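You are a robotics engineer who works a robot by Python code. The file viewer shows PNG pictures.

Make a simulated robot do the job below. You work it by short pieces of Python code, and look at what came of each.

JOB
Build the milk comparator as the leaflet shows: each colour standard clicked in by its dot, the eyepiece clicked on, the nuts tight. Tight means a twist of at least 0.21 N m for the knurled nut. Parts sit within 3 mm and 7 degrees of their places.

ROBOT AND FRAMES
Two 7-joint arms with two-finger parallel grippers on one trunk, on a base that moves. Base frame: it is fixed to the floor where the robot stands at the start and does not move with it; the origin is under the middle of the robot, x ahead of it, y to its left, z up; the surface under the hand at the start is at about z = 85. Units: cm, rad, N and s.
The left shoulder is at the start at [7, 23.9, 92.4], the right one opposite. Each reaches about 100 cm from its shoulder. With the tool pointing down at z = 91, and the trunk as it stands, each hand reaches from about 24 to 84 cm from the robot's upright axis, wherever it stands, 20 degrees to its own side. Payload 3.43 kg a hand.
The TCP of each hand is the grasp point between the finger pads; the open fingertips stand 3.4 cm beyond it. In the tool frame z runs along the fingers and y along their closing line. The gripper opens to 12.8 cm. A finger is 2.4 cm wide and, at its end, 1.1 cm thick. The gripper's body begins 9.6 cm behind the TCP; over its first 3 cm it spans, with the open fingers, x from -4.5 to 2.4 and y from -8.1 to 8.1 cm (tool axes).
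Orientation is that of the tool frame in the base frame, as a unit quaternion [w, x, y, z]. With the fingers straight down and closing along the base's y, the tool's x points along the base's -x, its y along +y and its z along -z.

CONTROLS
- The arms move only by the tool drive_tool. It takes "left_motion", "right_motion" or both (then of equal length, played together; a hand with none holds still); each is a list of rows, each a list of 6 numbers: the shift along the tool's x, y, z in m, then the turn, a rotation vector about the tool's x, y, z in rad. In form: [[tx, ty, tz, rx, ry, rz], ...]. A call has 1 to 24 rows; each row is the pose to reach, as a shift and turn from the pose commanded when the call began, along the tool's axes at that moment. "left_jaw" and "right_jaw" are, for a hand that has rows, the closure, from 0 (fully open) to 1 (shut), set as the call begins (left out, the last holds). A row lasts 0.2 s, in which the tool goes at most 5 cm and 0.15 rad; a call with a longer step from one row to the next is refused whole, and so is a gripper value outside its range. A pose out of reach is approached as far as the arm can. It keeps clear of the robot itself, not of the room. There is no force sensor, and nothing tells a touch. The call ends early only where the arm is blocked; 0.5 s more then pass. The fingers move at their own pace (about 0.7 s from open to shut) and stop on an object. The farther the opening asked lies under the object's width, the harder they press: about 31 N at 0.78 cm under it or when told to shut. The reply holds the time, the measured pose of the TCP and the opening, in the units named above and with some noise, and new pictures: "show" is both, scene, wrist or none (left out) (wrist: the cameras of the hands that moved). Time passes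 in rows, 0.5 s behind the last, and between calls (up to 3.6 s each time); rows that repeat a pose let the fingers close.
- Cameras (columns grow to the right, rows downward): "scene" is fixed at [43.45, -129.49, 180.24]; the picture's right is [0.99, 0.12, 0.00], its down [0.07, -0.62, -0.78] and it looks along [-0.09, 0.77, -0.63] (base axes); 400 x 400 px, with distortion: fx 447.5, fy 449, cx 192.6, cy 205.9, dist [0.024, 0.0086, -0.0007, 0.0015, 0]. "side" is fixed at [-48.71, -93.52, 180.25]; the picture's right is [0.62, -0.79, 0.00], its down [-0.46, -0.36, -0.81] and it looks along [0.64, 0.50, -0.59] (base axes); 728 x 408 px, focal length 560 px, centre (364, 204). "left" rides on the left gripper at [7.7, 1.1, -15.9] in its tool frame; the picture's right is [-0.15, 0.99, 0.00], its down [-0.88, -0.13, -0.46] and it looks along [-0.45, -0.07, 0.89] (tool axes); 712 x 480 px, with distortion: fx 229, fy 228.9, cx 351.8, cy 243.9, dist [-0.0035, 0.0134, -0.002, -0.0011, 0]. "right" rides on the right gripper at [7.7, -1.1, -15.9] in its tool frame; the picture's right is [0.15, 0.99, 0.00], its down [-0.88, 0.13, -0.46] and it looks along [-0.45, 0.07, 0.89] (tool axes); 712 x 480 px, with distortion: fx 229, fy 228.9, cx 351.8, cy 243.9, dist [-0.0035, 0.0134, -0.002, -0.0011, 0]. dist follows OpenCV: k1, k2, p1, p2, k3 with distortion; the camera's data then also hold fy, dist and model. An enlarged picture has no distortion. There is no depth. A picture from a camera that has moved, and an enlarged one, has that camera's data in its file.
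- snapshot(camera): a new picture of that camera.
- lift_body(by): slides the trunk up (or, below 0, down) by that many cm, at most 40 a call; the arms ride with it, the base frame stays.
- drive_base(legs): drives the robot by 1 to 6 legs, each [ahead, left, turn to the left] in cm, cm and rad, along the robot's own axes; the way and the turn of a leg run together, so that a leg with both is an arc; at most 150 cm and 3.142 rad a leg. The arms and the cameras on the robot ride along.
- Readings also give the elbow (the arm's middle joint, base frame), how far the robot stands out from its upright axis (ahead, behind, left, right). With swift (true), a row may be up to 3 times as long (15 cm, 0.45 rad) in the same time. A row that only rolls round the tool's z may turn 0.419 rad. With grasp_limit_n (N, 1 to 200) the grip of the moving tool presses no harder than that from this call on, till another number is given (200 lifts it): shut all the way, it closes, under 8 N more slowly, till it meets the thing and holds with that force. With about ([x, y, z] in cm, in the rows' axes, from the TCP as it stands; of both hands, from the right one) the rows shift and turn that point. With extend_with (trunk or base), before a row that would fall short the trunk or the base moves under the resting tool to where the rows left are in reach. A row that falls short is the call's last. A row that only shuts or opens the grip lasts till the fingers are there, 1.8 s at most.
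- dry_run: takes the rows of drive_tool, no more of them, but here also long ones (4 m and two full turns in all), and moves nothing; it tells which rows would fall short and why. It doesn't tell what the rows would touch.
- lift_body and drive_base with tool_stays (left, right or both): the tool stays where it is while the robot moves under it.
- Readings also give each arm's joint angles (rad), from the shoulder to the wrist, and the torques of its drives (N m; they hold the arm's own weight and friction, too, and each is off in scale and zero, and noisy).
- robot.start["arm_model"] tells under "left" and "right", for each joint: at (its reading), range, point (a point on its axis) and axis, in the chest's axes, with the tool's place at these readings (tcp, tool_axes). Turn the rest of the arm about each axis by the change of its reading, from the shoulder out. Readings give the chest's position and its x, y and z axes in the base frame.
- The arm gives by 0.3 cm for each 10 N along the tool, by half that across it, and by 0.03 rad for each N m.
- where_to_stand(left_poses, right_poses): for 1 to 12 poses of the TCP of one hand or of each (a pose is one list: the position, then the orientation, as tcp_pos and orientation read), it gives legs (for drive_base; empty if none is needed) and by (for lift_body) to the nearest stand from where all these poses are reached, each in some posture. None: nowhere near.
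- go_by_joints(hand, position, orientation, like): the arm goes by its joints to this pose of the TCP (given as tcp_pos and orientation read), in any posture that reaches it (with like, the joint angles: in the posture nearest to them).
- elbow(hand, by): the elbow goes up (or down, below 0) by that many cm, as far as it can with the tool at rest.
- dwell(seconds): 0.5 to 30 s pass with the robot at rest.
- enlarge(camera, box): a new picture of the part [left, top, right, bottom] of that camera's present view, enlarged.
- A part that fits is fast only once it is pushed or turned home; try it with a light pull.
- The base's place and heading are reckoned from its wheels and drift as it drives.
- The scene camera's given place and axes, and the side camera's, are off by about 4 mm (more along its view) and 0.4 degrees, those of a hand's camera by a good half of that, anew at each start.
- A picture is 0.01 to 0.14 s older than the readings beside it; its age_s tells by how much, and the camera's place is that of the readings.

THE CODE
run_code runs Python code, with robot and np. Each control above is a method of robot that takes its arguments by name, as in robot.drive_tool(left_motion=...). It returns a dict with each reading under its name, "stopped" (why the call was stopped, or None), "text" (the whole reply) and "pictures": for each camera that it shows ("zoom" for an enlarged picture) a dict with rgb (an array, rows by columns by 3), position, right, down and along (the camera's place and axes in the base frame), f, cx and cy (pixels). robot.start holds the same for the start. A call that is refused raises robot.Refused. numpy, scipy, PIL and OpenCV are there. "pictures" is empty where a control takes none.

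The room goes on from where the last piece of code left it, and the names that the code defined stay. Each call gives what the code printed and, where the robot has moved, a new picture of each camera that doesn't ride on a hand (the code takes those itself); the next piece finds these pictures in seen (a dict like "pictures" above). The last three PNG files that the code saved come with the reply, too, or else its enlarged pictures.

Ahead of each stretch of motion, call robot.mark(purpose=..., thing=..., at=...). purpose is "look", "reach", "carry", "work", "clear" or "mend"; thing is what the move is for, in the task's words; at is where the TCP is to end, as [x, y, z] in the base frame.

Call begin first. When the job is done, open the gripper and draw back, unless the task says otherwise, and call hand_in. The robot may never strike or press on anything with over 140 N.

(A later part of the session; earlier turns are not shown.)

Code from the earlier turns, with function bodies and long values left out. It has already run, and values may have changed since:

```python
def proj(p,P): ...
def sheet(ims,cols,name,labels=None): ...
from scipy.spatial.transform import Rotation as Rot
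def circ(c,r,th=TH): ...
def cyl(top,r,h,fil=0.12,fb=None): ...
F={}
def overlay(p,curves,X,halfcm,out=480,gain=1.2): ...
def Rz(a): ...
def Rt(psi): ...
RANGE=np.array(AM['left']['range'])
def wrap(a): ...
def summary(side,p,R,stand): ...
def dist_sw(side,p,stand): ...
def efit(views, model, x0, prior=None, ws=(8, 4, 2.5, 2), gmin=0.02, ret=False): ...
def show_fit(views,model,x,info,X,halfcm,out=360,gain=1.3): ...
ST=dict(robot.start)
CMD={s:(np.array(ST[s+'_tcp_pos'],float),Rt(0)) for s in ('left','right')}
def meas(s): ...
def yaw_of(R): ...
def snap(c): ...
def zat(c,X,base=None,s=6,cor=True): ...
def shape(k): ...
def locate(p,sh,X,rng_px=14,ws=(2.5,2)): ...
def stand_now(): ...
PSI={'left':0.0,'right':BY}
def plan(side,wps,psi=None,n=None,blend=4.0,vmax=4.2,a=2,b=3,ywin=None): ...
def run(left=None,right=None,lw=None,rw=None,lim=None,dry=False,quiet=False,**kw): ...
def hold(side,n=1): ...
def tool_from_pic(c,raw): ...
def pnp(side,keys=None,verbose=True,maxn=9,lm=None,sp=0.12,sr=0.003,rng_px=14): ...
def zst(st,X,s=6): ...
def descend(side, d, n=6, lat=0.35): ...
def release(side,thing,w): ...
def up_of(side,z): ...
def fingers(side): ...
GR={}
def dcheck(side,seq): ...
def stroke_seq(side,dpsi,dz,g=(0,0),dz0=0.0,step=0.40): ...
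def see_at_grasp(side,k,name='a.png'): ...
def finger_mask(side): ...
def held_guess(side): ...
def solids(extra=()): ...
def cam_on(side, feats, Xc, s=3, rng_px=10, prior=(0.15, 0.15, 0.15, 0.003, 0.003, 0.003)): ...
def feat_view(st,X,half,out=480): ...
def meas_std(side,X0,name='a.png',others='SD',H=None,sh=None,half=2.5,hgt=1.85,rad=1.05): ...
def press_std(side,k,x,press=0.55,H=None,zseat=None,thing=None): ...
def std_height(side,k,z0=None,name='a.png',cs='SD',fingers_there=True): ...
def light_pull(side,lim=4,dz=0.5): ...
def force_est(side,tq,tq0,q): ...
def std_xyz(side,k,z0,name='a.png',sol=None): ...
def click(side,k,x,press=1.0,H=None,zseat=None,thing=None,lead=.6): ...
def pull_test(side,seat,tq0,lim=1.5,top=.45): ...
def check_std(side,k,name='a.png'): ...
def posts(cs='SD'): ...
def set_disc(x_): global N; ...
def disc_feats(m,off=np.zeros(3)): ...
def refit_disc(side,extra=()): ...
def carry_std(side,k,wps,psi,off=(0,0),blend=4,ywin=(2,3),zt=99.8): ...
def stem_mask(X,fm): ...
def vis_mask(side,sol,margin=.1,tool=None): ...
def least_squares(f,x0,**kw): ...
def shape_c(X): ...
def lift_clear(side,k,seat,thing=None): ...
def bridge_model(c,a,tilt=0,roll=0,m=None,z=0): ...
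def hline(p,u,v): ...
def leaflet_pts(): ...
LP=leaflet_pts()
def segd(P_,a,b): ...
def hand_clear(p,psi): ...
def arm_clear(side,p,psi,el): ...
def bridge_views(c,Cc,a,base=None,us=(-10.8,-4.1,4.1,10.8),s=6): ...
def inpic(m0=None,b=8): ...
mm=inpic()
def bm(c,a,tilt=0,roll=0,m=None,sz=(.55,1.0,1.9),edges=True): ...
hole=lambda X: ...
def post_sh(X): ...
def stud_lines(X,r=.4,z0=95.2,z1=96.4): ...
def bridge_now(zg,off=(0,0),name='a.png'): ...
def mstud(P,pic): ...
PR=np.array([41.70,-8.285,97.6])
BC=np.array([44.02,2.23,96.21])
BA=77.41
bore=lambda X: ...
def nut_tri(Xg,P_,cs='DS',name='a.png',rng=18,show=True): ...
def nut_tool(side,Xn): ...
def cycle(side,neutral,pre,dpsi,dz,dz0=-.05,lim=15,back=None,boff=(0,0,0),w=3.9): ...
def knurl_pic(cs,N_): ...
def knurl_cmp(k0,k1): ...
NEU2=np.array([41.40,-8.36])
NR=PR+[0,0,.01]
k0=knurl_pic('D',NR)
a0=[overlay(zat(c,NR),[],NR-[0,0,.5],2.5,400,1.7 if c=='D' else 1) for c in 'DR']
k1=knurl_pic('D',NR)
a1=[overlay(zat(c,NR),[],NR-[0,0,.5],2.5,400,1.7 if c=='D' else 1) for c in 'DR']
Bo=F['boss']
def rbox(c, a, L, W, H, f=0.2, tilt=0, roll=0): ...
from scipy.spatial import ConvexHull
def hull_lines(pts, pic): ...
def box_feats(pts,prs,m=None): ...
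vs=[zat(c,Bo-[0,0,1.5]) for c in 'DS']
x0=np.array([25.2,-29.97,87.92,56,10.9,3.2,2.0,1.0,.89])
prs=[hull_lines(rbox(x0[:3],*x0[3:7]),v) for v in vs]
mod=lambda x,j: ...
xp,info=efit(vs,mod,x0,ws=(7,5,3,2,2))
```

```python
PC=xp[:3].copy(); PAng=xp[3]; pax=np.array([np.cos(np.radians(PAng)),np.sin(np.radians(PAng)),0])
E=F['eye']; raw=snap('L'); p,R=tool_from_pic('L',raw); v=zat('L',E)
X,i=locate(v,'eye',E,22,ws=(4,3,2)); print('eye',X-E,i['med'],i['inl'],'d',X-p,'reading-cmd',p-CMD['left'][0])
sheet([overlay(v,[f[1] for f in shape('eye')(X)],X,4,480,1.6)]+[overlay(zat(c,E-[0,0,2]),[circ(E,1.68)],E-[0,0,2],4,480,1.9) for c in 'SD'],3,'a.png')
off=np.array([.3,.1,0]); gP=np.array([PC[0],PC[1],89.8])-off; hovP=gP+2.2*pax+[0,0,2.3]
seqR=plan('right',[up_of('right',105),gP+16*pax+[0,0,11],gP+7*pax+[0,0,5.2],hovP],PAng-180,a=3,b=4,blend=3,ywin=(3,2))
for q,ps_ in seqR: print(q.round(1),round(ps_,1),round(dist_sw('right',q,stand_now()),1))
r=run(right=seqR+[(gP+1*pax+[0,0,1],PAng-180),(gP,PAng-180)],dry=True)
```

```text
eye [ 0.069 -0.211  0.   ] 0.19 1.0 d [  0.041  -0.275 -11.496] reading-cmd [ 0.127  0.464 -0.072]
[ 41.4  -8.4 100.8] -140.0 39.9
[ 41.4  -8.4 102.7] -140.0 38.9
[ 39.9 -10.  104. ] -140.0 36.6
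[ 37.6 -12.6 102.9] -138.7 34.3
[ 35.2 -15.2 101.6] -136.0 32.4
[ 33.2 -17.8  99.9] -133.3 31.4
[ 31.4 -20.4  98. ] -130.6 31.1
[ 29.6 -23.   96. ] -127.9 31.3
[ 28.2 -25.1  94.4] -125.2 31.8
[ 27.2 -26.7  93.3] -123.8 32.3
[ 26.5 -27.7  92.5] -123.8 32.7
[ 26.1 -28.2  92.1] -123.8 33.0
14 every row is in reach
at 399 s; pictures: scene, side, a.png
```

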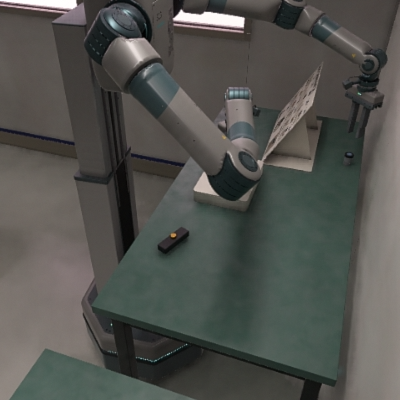

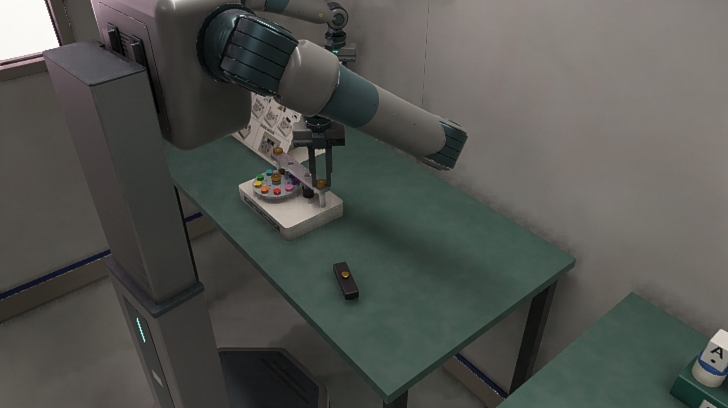

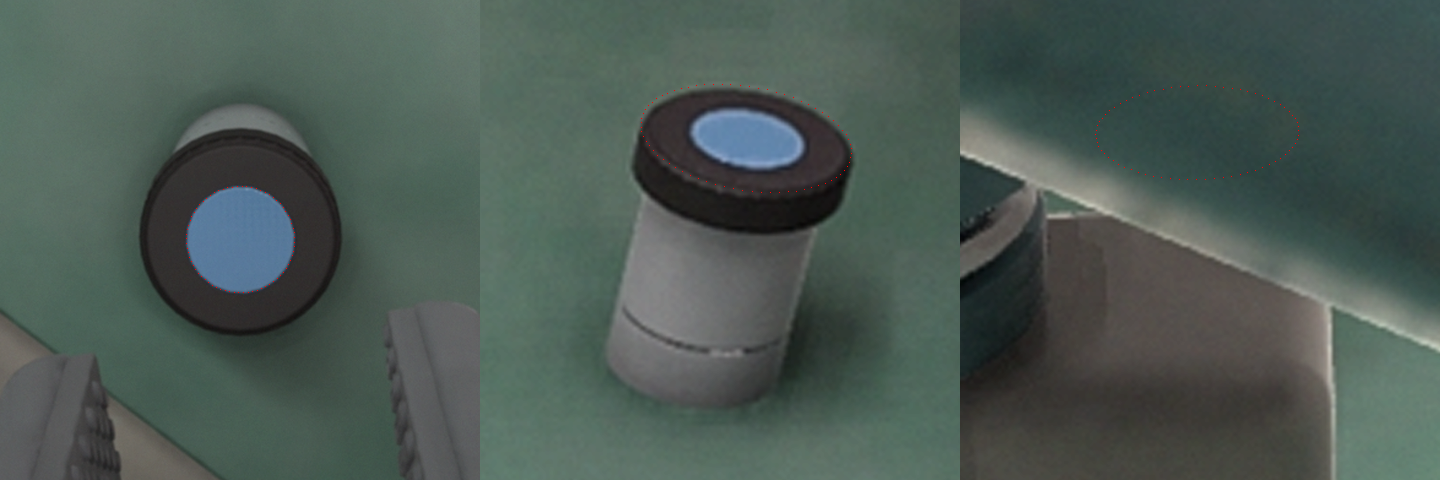

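```python
seqR=plan('right',[up_of('right',104.5),[37.5,-18.5,99.5],[30.5,-25,94.3],hovP],PAng-180,a=3,b=4,blend=3,ywin=(3,2)); dcheck('right',seqR)
hovE=CMD['left'][0]+[.04,-.25,0]; hovE[2]=94.3
seqL=plan('left',[hovE],n=len(seqR),a=4,b=4)
r=run(right=seqR,left=seqL,dry=True); assert 'every row' in r['text']
release('right','knurled nut',5.2); print('wrist torque, free',ST['right_joint torques'][6])
robot.mark(purpose='reach',thing='prism block (right hand), eyepiece (left hand)',at=[float(PC[0]),float(PC[1]),89.8])
run(right=seqR,left=seqL,lw=5.2)
PS=xp[4:].copy()
def prism_fit(vs,x0,prior=None,ws=(10,7,5,3,2),m=None,boss=True):
    m=m or mm
    prs=[hull_lines(rbox(x0[:3],x0[3],*PS[:3]),v) for v in vs]
    mod=lambda x,j:box_feats(rbox(x[:3],x[3],*PS[:3],tilt=x[4] if len(x)>4 else 0),prs[j],m)+([('sil',cyl(x[:3]+[0,0,PS[3]],PS[4],PS[3],.12,.01),m)] if boss else [])
    x,info=efit(vs,mod,x0,ws=ws,prior=prior); return x,info,mod
raw=snap('R'); p,R=tool_from_pic('R',raw); v=zat('R',PC,s=3.5)
X,i=locate(zat('R',PC),lambda X:[('sil',cyl(X,PS[4],PS[3],.12,.01),None)],PC+[0,0,PS[3]],26,ws=(4,3,2)); print('boss',X-PC,i['med'],i['inl'])
x,info,mod=prism_fit([v],np.r_[X-[0,0,PS[3]],PAng],prior=[1,1,.1,3],ws=(4,3,2)); print(x,info['med'],info['inl'],'d',x[:3]-p,'yaw',yaw_of(R)+180)
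ims=show_fit([v],mod,x,info,PC,7,480,1.6)
raw=snap('L'); pl,Rl=tool_from_pic('L',raw); vl=zat('L',E)
XE,i=locate(vl,'eye',E,22,ws=(4,3,2)); print('eye',XE-E,i['med'],i['inl'],'d',XE-pl)
ims+=[overlay(vl,[circ(XE,.9)],XE,4,480,1.6),overlay(zat('D',PC),fingers('right'),PC,7,480,1.8)]
sheet(ims,3,'a.png')
```

```text
right rows 11 shoulder-wrist 32.9 39.8
11 every row is in reach
wrist torque, free 0.17
t=403.4 left tcp [84.66 21.85 94.38] err [0.209 0.278 0.08 ] yaw 35.3 rerr [-0.001  0.002  0.005] w 5.19 q [ 1.24  0.46 -1.72  0.83 -1.6   1.16 -2.01] tq [33.06, 1.5, 7.1, -0.51, 0.26, -0.04, -0.3] el [55.76, 34.48, 131.86] chest [7.51, -0.26, 144.92]
t=403.4 right tcp [ 26.64 -28.3   92.  ] err [ 0.522 -0.056 -0.1  ] yaw -123.8 rerr [0.002 0.001 0.001] w 5.27 q [ 0.72  0.99 -1.85  2.45 -2.66  1.39  0.55] tq [8.71, 8.22, 3.93, 6.7, -0.09, -0.08, 0.16] el [23.01, -60.56, 124.82] chest [7.51, -0.26, 144.92]
boss [0.154 0.072 1.039] 0.4 0.8
[ 25.289 -29.888  87.874  56.191] 0.44 0.8 d [-1.339 -1.915 -4.061] yaw 56.04820447796422
eye [ 0.124 -0.204  0.   ] 0.27 1.0 d [-0.041  0.146 -4.819]
at 403 s; pictures: scene, side, a.png
```

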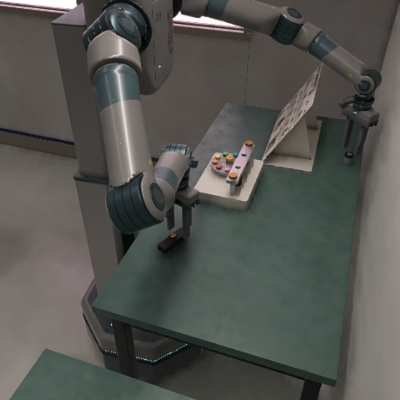

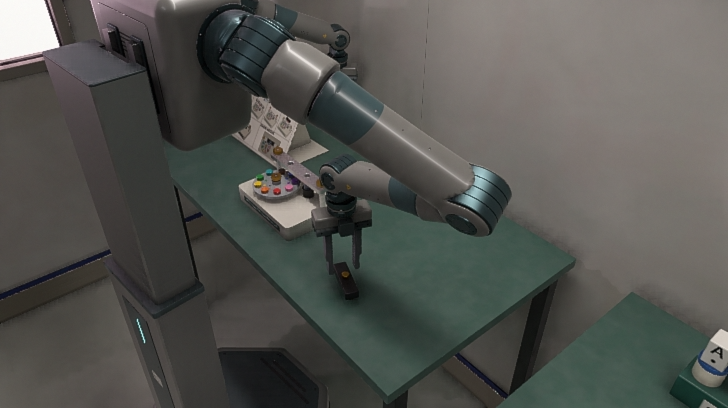

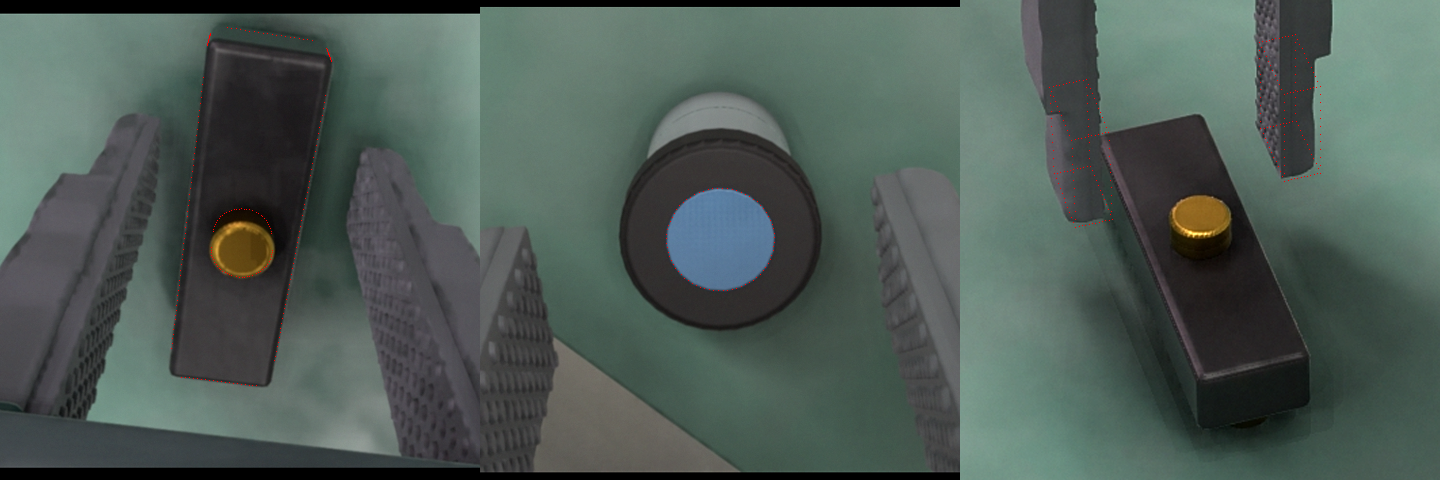

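```python
vs=[zat(c,BC) for c in 'SD']
def big(x,j): 
    a=np.array([np.cos(np.radians(x[3])),np.sin(np.radians(x[3])),0]); return [('circ',circ(x[:3]+u*a,.987),mm) for u in (-4.1,4.1)]
xb,info=efit(vs,big,[*BC,BA],ws=(3,2,2),prior=[9,9,.05,9]); print('bridge',xb,xb[:3]-BC,info['n'],info['med'],info['inl'])
ims=show_fit(vs,big,xb,info,BC,7,480,1.4)
sR=descend('right',[-1.385,-1.885,-2.2],5,lat=.85); sL=descend('left',[-.04,.1,-3.0],5)
r=run(right=sR,left=sL,dry=True); assert 'every row' in r['text']
run(right=sR,left=sL)
raw=snap('R'); p,R=tool_from_pic('R',raw); v=zat('R',PC+pax,s=3)
x,info,mod=prism_fit([v],np.r_[p+[0,0,-1.87],PAng],prior=[1,1,.1,3],ws=(6,4,3,2)); print(x,info['med'],info['inl'],'tool',R.inv().apply(x[:3]-p),'yaw',yaw_of(R)+180)
ims+=show_fit([v],mod,x,info,PC,7,480,1.6)
raw=snap('L'); pl,Rl=tool_from_pic('L',raw); vl=zat('L',E)
XE,i=locate(vl,'eye',E,22,ws=(4,3,2)); print('eye',XE-E,i['med'],i['inl'],'tool',Rl.inv().apply(XE-pl))
ims+=[overlay(vl,[circ(XE,.9)],XE,4,480,1.6),overlay(zat('D',PC),fingers('right'),PC,7,480,1.8),overlay(zat('S',E),fingers('left'),E-[0,0,1],5,480,1.8)]
sheet(ims,3,'a.png')
```

```text
bridge [44.022  2.238 96.203 77.465] [ 0.002  0.008 -0.007] 257 0.18 0.93
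5 every row is in reach
t=405.5 left tcp [84.63 21.85 91.3 ] err [0.219 0.178 0.   ] yaw 35.3 rerr [-0.001  0.002  0.005] w 5.19 q [ 1.2   0.42 -1.71  0.74 -1.59  1.12 -2.06] tq [32.91, 2.09, 6.05, -0.43, 0.16, 0.03, -0.12] el [55.6, 32.7, 129.75] chest [7.33, -0.23, 144.93]
t=405.5 right tcp [ 25.   -30.1   89.78] err [ 0.267  0.029 -0.12 ] yaw -123.8 rerr [0.002 0.001 0.001] w 5.27 q [ 0.69  1.03 -1.89  2.4  -2.72  1.3   0.53] tq [8.69, 9.17, 3.48, 6.48, 0.0, -0.16, 0.11] el [21.28, -61.65, 125.25] chest [7.33, -0.23, 144.93]
[ 25.421 -29.746  88.143  56.073] 0.42 0.81 tool [-0.024  0.121  1.815] yaw 55.982205506487404
eye [ 0.047 -0.186  0.   ] 0.31 1.0 tool [-0.131  0.072  1.849]
at 405 s; pictures: scene, side, a.png
```

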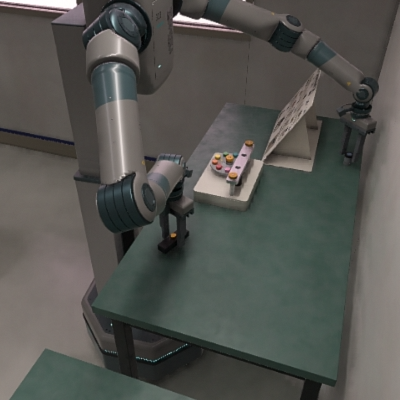

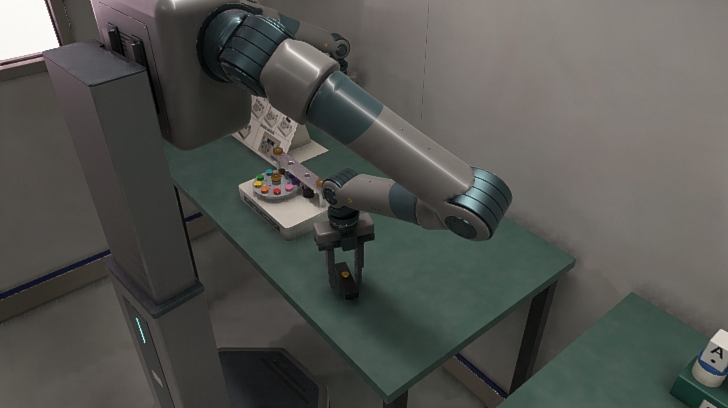

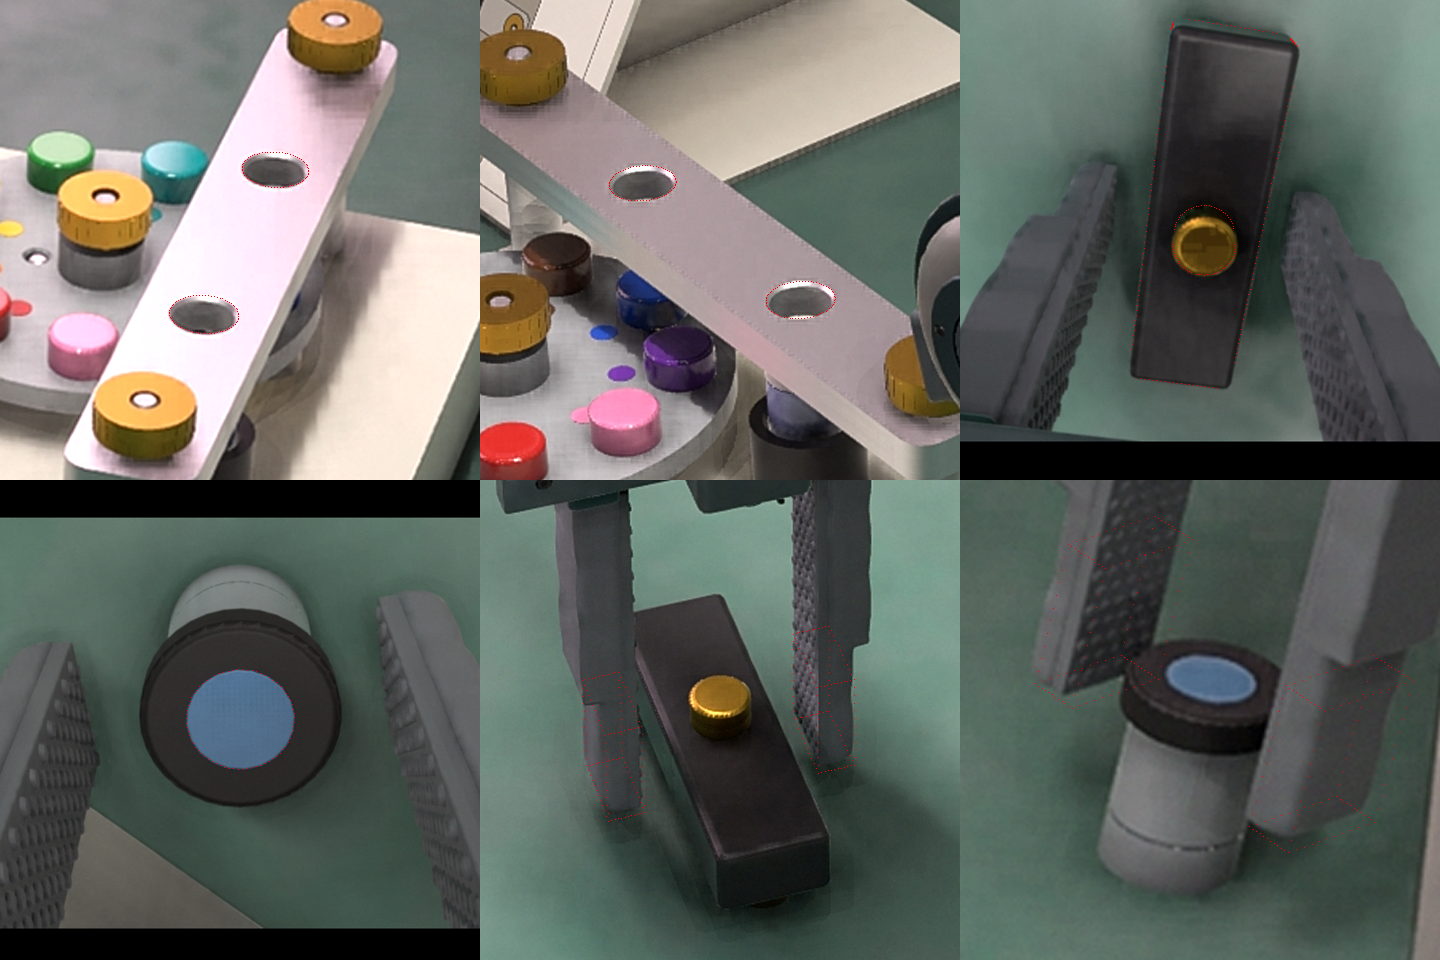

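```python
BC=np.array([44.022,2.235,96.2]); BA=77.43; bax=np.array([np.cos(np.radians(BA)),np.sin(np.radians(BA)),0])
run(right=hold('right'),left=hold('left'),rw=0,lw=0,lim=200)
raw=snap('R'); p,R=tool_from_pic('R',raw); v=zat('R',PC+pax,s=3)
x,info,mod=prism_fit([v],np.r_[p+[0,0,-1.87],PAng],prior=[1,1,.1,3],ws=(6,4,3,2),m=lambda P,pic:mm(P,pic)&(np.abs((P-PC)@pax+1.2)>2.6)|(np.linalg.norm((P-PC)[:,:2],axis=1)<1.2)); GP=R.inv().apply(x[:3]-p); print(x,info['med'],info['inl'],'tool',GP,'yaw',yaw_of(R)+180)
ims=show_fit([v],mod,x,info,PC,7,480,1.6)
raw=snap('L'); pl,Rl=tool_from_pic('L',raw); vl=zat('L',E)
XE,i=locate(vl,'eye',E,22,ws=(4,3,2)); GE=Rl.inv().apply(XE-pl); print('eye',XE-E,i['med'],i['inl'],'tool',GE)
ims+=[overlay(vl,[circ(XE,.9)],XE,4,480,1.6),overlay(zat('S',E),[circ(E,1.68)],E-[0,0,1],5,480,1.8)]
sheet(ims,3,'a.png')
GR['right']=dict(k='prism',zt=1.83); GR['left']=dict(k='eye',zt=1.87)
p0=CMD['right'][0]; hov=np.array([BC[0]-.35,BC[1]-.2,101.75])
seq=plan('right',[p0+[.3,0,2.6],[33,-26,96.5],[39.5,-19.5,104],[43.2,-1,104],hov],BA-180,a=3,b=4,blend=2.5,ywin=(2,2)); dcheck('right',seq)
for q,ps_ in seq: print(q.round(1),round(ps_,1),round(dist_sw('right',q,stand_now()),1))
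r=run(right=seq,dry=True)
```

```text
t=406.4 left tcp [84.55 21.99 91.43] err [0.139 0.318 0.13 ] yaw 35.3 rerr [0.001 0.003 0.005] w 3.27 q [ 1.2   0.42 -1.71  0.74 -1.59  1.12 -2.06] tq [32.04, 1.0, 6.06, -0.38, 0.05, -0.02, -0.2] el [55.6, 32.7, 129.75] chest [7.29, -0.24, 144.93]
t=406.4 right tcp [ 25.03 -30.11  89.8 ] err [ 0.297  0.019 -0.1  ] yaw -123.8 rerr [0.003 0.004 0.001] w 3.31 q [ 0.69  1.03 -1.89  2.4  -2.72  1.3   0.52] tq [8.64, 9.21, 3.85, 5.81, -0.3, -0.46, 0.1] el [21.4, -61.72, 125.41] chest [7.29, -0.24, 144.93]
[ 25.178 -29.769  88.085  55.571] 0.37 0.78 tool [-0.001  0.004  1.825] yaw 55.958687037634306
eye [ 0.079 -0.21   0.   ] 0.38 1.0 tool [-0.137 -0.026  1.862]
right rows 15 shoulder-wrist 32.3 46.5
[ 24.8 -30.1  90.9] -123.8 33.8
[ 25.8 -29.7  92.5] -123.8 32.7
[ 28.1 -28.5  94. ] -122.8 32.3
[ 31.3 -26.9  95.7] -120.6 32.7
[ 34.1 -24.9  97.8] -118.5 32.8
[ 36.3 -22.7 100.3] -116.4 32.9
[ 38.5 -20.5 102.8] -114.3 33.3
[ 40. -17. 104.] -112.1 34.6
[ 40.8 -13.1 104. ] -110.0 36.3
[ 41.6  -9.2 104. ] -107.9 38.4
[ 42.3  -5.3 104. ] -105.8 40.7
[ 43.   -2.1 103.9] -103.6 42.8
[ 43.4   0.1 103.1] -102.6 44.6
[ 43.6   1.4 102.2] -102.6 45.9
[ 43.7   2.  101.8] -102.6 46.5
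15 every row is in reach
at 406 s; pictures: scene, side, a.png
```

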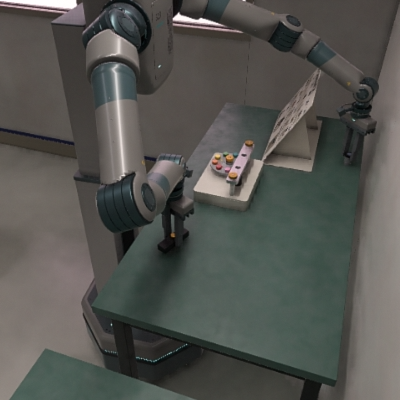

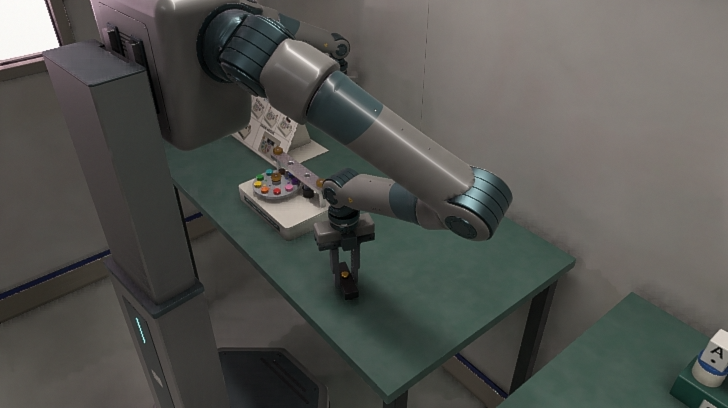

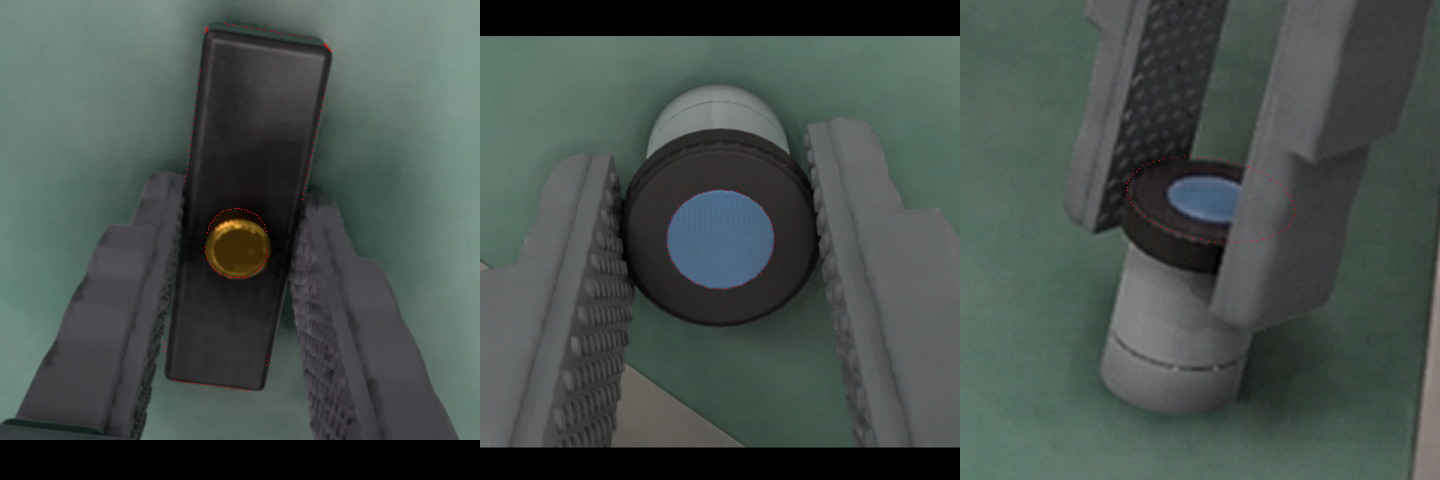

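```python
robot.mark(purpose='carry',thing='prism block',at=[float(BC[0]),float(BC[1]),100.2])
run(right=seq)
Xg=held_guess('right'); print(Xg,Xg-BC)
ims=[overlay(zat(c,BC+[0,0,2.5]),[circ(Xg+[0,0,1],.85)],BC+[0,0,2.5],7,640,1.7) for c in 'DS']
ims.append(overlay(zat('R',Xg+2*bax,s=2),[],Xg+2*bax,11,640,1.2)); sheet(ims,3,'a.png')
```

```text
t=410.6 right tcp [ 44.05   2.15 101.68] err [ 0.378  0.115 -0.07 ] yaw -102.6 rerr [ 0.003 -0.003 -0.   ] w 3.31 q [ 1.09  0.13 -1.68  2.04 -2.08  1.64  0.44] tq [19.28, -2.68, 9.03, 4.24, -0.1, -0.12, 0.15] el [48.44, -31.42, 124.42] chest [7.41, -0.08, 144.98]
[44.075  2.262 99.872] [0.053 0.027 3.672]
at 411 s; pictures: scene, side, a.png
```

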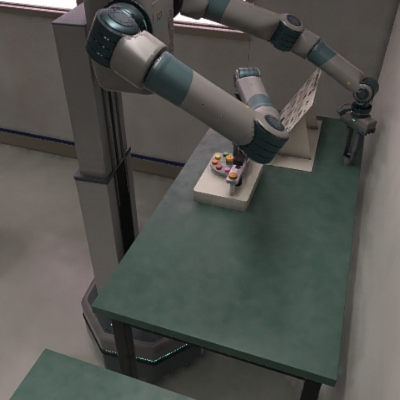

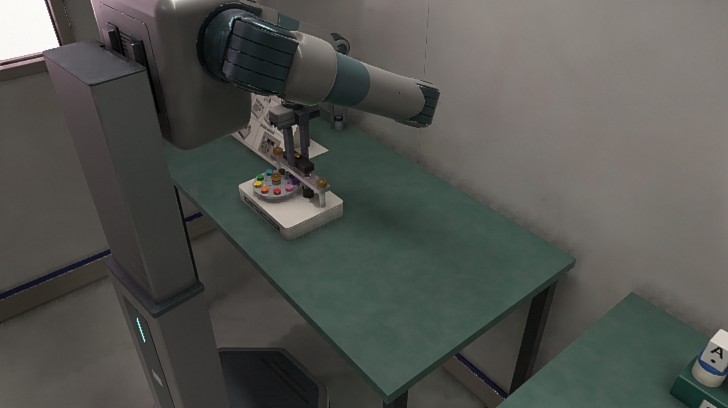

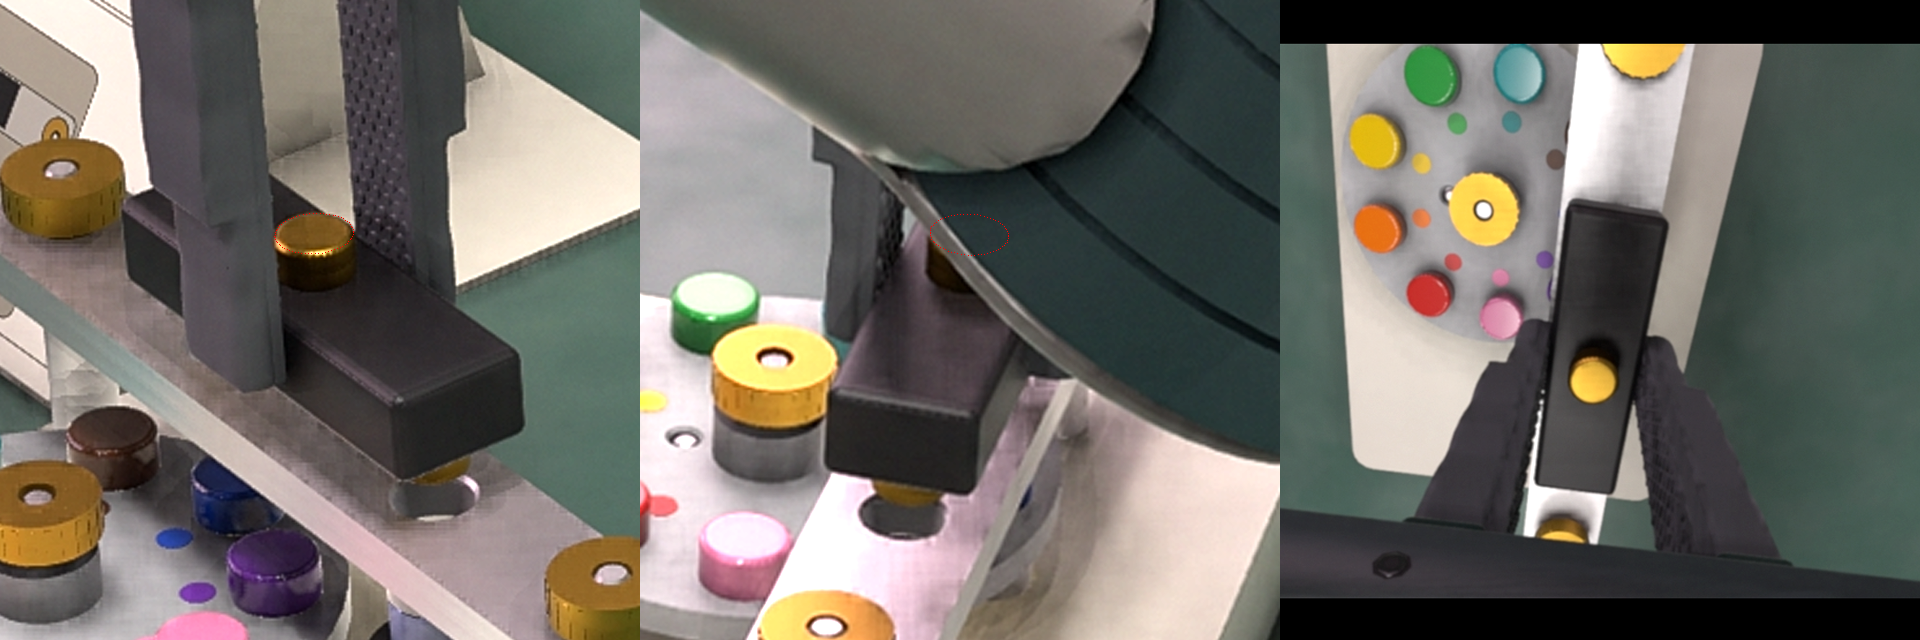

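```python
def prism_now(zg,name='a.png'):
    fm=vis_mask('right',[],.15)
    def m(P,pic):
        k=fm(P,pic)&mm(P,pic)
        if abs(pic['position'][0]-43.5)<3: k&=((P-BC)@bax<-2.0)
        return k
    vs=[zat(c,BC+[0,0,2.5]) for c in 'DS']
    x,info,mod=prism_fit(vs,np.r_[BC[0],BC[1],zg,BA],prior=[1,1,.5,3],ws=(5,4,3,2,2),m=m)
    print('prism',x,'off',x[:3]-BC,x[3]-BA,info['n'],info['med'],info['inl'])
    sheet(show_fit(vs,mod,x,info,BC+[0,0,2.5],6.5,700,1.7),2,name); return x
xq=prism_now(Xg[2])
# cross-check with the hand camera on the disc's dots
st=pnp('right',['dot_green','dot_teal','dot_yellow','dot_orange','dot_red','dot_pink'])
v=zst(st,xq[:3]+bax,s=3)
x,info,mod=prism_fit([v],xq,prior=[1,1,.03,3],ws=(5,4,3,2),m=lambda P,pic:mm(P,pic)&(np.abs((P-BC)@bax+1.2)>2.6)|(np.linalg.norm((P-BC)[:,:2],axis=1)<1.2)); print('hand',x[:3]-BC,x[3]-BA,info['med'],info['inl'])
```

```text
prism [44.1    2.314 99.882 77.302] off [0.078 0.079 3.682] -0.1277076344267698 229 0.26 0.89
pnp [-0.033  0.031  0.023] [-0.771 -1.077 -0.341] sd [0.07  0.071 0.063] {'dot_teal': 0.4, 'dot_green': 0.5, 'dot_pink': 0.6, 'dot_orange': 2.1}
hand [0.065 0.113 3.704] -0.17068356663685336 0.33 0.81
at 411 s; pictures: a.png
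```

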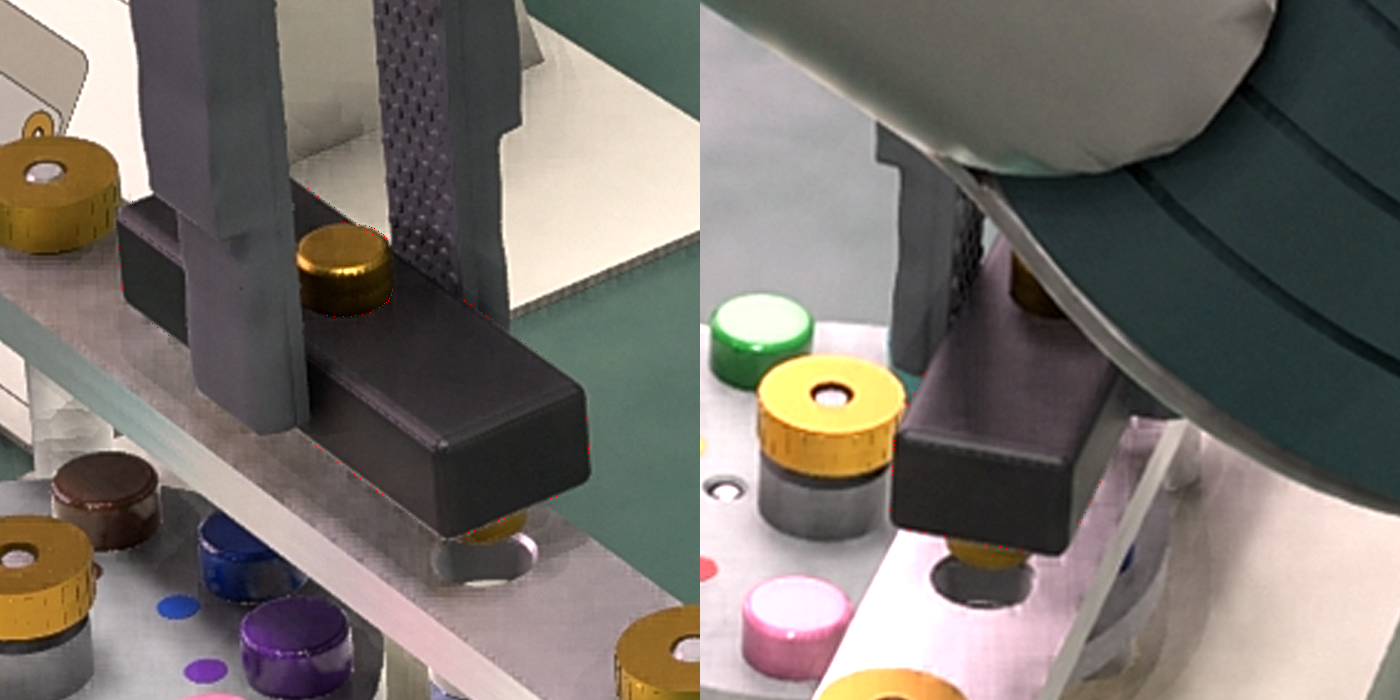

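```python
tq0=np.array(ST['right_joint torques']); p0=CMD['right'][0].copy(); ps=PSI['right']+.14; d=np.array([-.07,-.085,0])
run(right=[(p0+d*min(1,.7+.3*i)+[0,0,z],ps) for i,z in enumerate((-.22,-.5,-.8,-1.1,-1.4,-1.65,-1.85))])
print(force_est('right',ST['right_joint torques'],tq0,ST['right_joint angles']).round(1))
xq=prism_now(98.42)
```

```text
t=412.1 right tcp [ 44.12   2.05 100.15] err [0.518 0.1   0.25 ] yaw -102.5 rerr [ 0.     0.    -0.001] w 3.31 q [ 1.07  0.13 -1.7   2.01 -2.11  1.62  0.43] tq [17.07, -1.99, 6.64, 2.88, 0.18, 0.04, 0.1] el [47.68, -31.78, 123.78] chest [7.38, -0.05, 145.0]
[0.6 0.8 6.9]
prism [44.013  2.191 98.405 77.426] off [-0.009 -0.044  2.205] -0.0039981503970523136 246 0.17 0.94
at 412 s; pictures: scene, side, a.png
```

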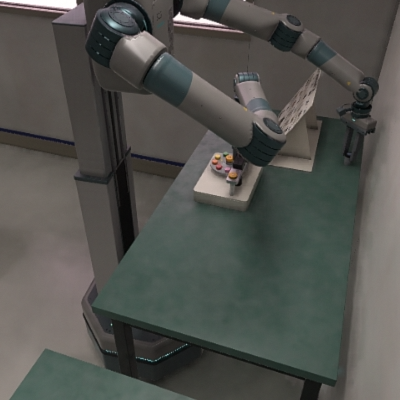

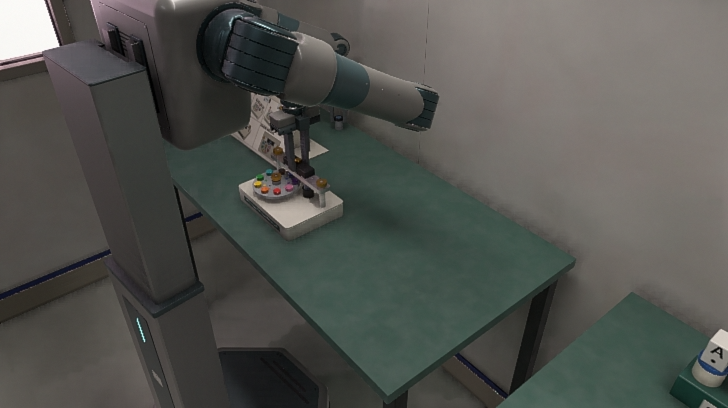

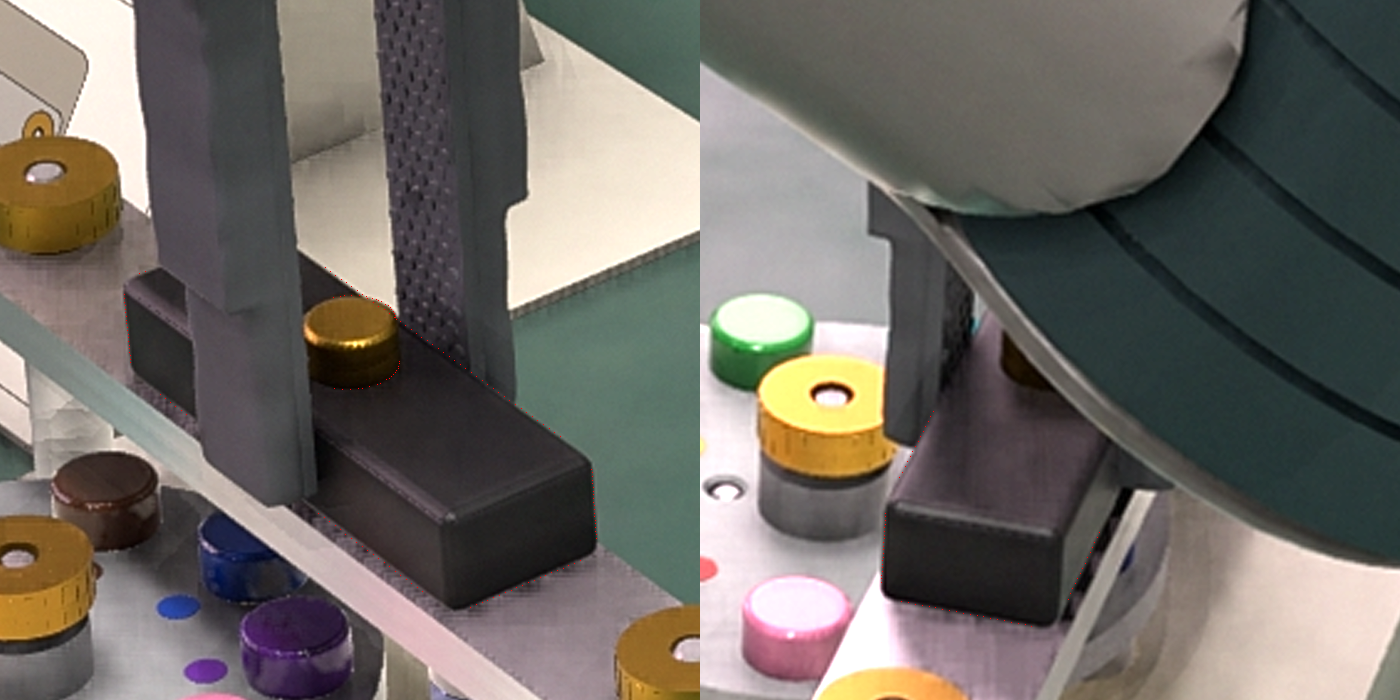

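```python
BOSS=np.array([xq[0],xq[1],xq[2]+1.02])
seqR=plan('right',[up_of('right',106),[41.5,-20,104],[33,-42,99]],a=3,b=4,blend=4); dcheck('right',seqR)
pL=CMD['left'][0]; hovL=np.array([BOSS[0]-.2,BOSS[1]-.37,106.35])
seqL=plan('left',[pL+[-.3,-.3,7],[79,12,105],[68,5,108],[48,2.3,108],hovL],42,a=3,b=4,blend=4,ywin=(3,2)); dcheck('left',seqL)
el=np.array(ST['left_elbow'])
for i,(q,ps_) in enumerate(seqL):
    c,el,qq=arm_clear('left',q,ps_,el); qr=seqR[min(i,len(seqR)-1)][0]
    print(q.round(1),round(ps_,1),'hand',round(hand_clear(q,ps_),1),'eye',round(segd(LP,q-[0,0,6.3],q).min()-1.7,1),'arm',c,el,qq[6],'right',qr.round(0))
r=run(right=seqR,left=seqL,dry=True)
print(LP.min(0),LP.max(0))
```

```text
right rows 16 shoulder-wrist 33.4 46.6
left rows 17 shoulder-wrist 37.3 73.3
[84.4 21.6 92.3] 35.0 hand 7.2 eye 22.1 arm 6.1 [ 55.8  33.3 129.9] 1.1 right [ 44.   2. 101.]
[84.3 21.5 94.4] 35.0 hand 7.2 eye 21.0 arm 7.3 [ 55.5  34.7 130.1] 1.14 right [ 44.   2. 103.]
[83.8 20.7 97.4] 35.0 hand 6.8 eye 19.3 arm 8.9 [ 55.2  36.1 130.4] 1.2 right [ 43.   0. 105.]
[ 82.4  18.2 100.4] 35.3 hand 6.6 eye 17.0 arm 10.4 [ 54.8  36.8 130. ] 1.3 right [ 43.  -4. 105.]
[ 80.7  15.2 102.7] 36.0 hand 7.8 eye 15.0 arm 11.8 [ 54.9  36.7 130.3] 1.41 right [ 43.  -8. 105.]
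[ 78.5  12.2 104.6] 36.6 hand 6.3 eye 12.6 arm 12.9 [ 55.   36.5 130.3] 1.53 right [ 42. -12. 105.]
[ 75.4   9.7 106. ] 37.2 hand 4.6 eye 10.4 arm 13.4 [ 54.8  36.6 129.9] 1.65 right [ 42. -16. 104.]
[ 72.    7.5 106.9] 37.9 hand 4.8 eye 9.2 arm 14.2 [ 54.9  36.7 130.2] 1.79 right [ 41. -20. 104.]
[ 68.3   5.7 107.7] 38.5 hand 4.9 eye 9.1 arm 15.0 [ 55.   36.8 130.6] 1.93 right [ 40. -24. 103.]
[ 64.3   4.6 108. ] 39.1 hand 6.1 eye 9.7 arm 15.8 [ 55.   37.1 130.8] 2.06 right [ 39. -27. 102.]
[ 60.2   3.9 108. ] 39.8 hand 8.9 eye 10.9 arm 16.8 [ 54.9  37.4 131. ] 2.2 right [ 37. -31. 102.]
[ 56.    3.4 108. ] 40.4 hand 11.8 eye 12.4 arm 17.9 [ 55.   37.2 131.1] 2.34 right [ 36. -35. 101.]
[ 51.9   2.8 108. ] 41.0 hand 14.8 eye 14.5 arm 19.2 [ 55.3  36.5 131.2] 2.48 right [ 35. -38. 100.]
[ 48.6   2.4 107.8] 41.7 hand 17.4 eye 16.6 arm 19.5 [ 55.6  35.5 131.1] 2.6 right [ 34. -40. 100.]
[ 46.1   2.1 107.2] 42.0 hand 19.1 eye 18.1 arm 19.2 [ 55.9  34.5 131. ] 2.68 right [ 33. -41.  99.]
[ 44.6   1.9 106.7] 42.0 hand 20.1 eye 19.0 arm 19.1 [ 56.2  33.7 131.2] 2.74 right [ 33. -42.  99.]
[ 43.8   1.8 106.4] 42.0 hand 20.6 eye 19.4 arm 18.6 [ 56.1  33.4 130.6] 2.76 right [ 33. -42.  99.]
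17 every row is in reach
[51.9 15.6 85.3] [ 74.4  59.5 112. ]
at 412 s; pictures: scene, side
```

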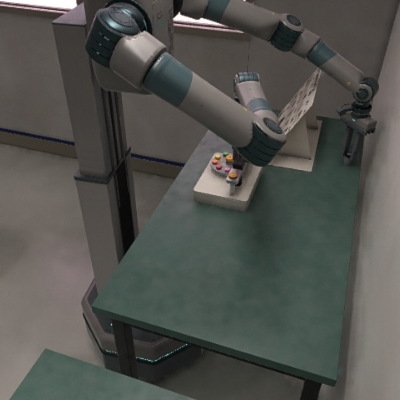

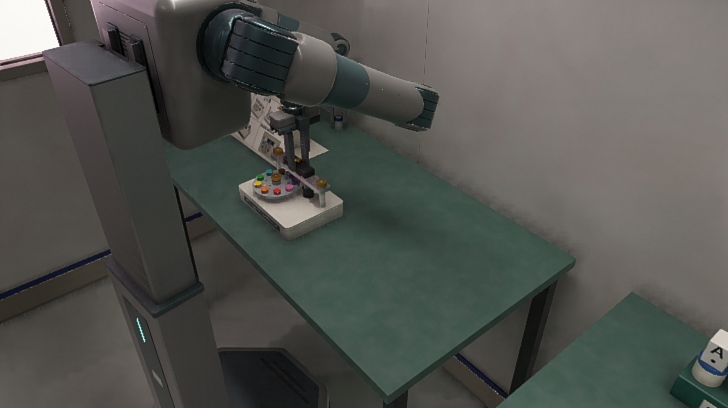

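```python
seqL=plan('left',[pL+[-.3,-.3,7],[79.5,11,105.5],[68,4,108.8],[48,2.2,108.3],hovL],42,a=3,b=4,blend=4,ywin=(3,2)); dcheck('left',seqL)
print(min(hand_clear(q,ps_) for q,ps_ in seqL))
r=run(right=seqR,left=seqL,dry=True); assert 'every row' in r['text']
release('right','prism block',5.2)
robot.mark(purpose='carry',thing='eyepiece',at=[float(BOSS[0]),float(BOSS[1]),104.7])
run(right=seqR,left=seqL)
Xg=held_guess('left'); print(Xg,Xg-BOSS)
ims=[overlay(zat(c,BOSS+[0,0,2]),[circ(Xg,1.68),circ(BOSS,.75)],BOSS+[0,0,2],5.5,640,1.7) for c in 'DS']
ims.append(overlay(zat('L',Xg,s=3),[],Xg,6,640,1.2)); sheet(ims,3,'a.png')
```

```text
left rows 18 shoulder-wrist 37.3 73.4
5.7839058417349
18 every row is in reach
t=417.7 left tcp [ 44.19   2.03 106.52] err [0.377 0.209 0.17 ] yaw 42.3 rerr [-0.001  0.008  0.005] w 3.27 q [ 1.34  0.43 -1.83  2.33 -1.96  1.46 -0.33] tq [22.82, -1.23, 8.03, 2.51, 0.18, -0.07, -0.25] el [57.31, 33.01, 134.94] chest [7.19, -0.32, 144.87]
t=417.7 right tcp [ 33.14 -41.83  98.77] err [ 0.14  0.17 -0.23] yaw -102.5 rerr [ 0.003 -0.    -0.001] w 5.22 q [ 1.01  1.35 -1.78  2.38 -2.25  1.17 -0.29] tq [8.65, 8.51, 6.14, 4.21, -0.01, -0.19, 0.13] el [15.94, -66.83, 137.56] chest [7.19, -0.32, 144.87]
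[ 44.121   1.964 104.572] [ 0.108 -0.227  5.148]
at 418 s; pictures: scene, side, a.png
```

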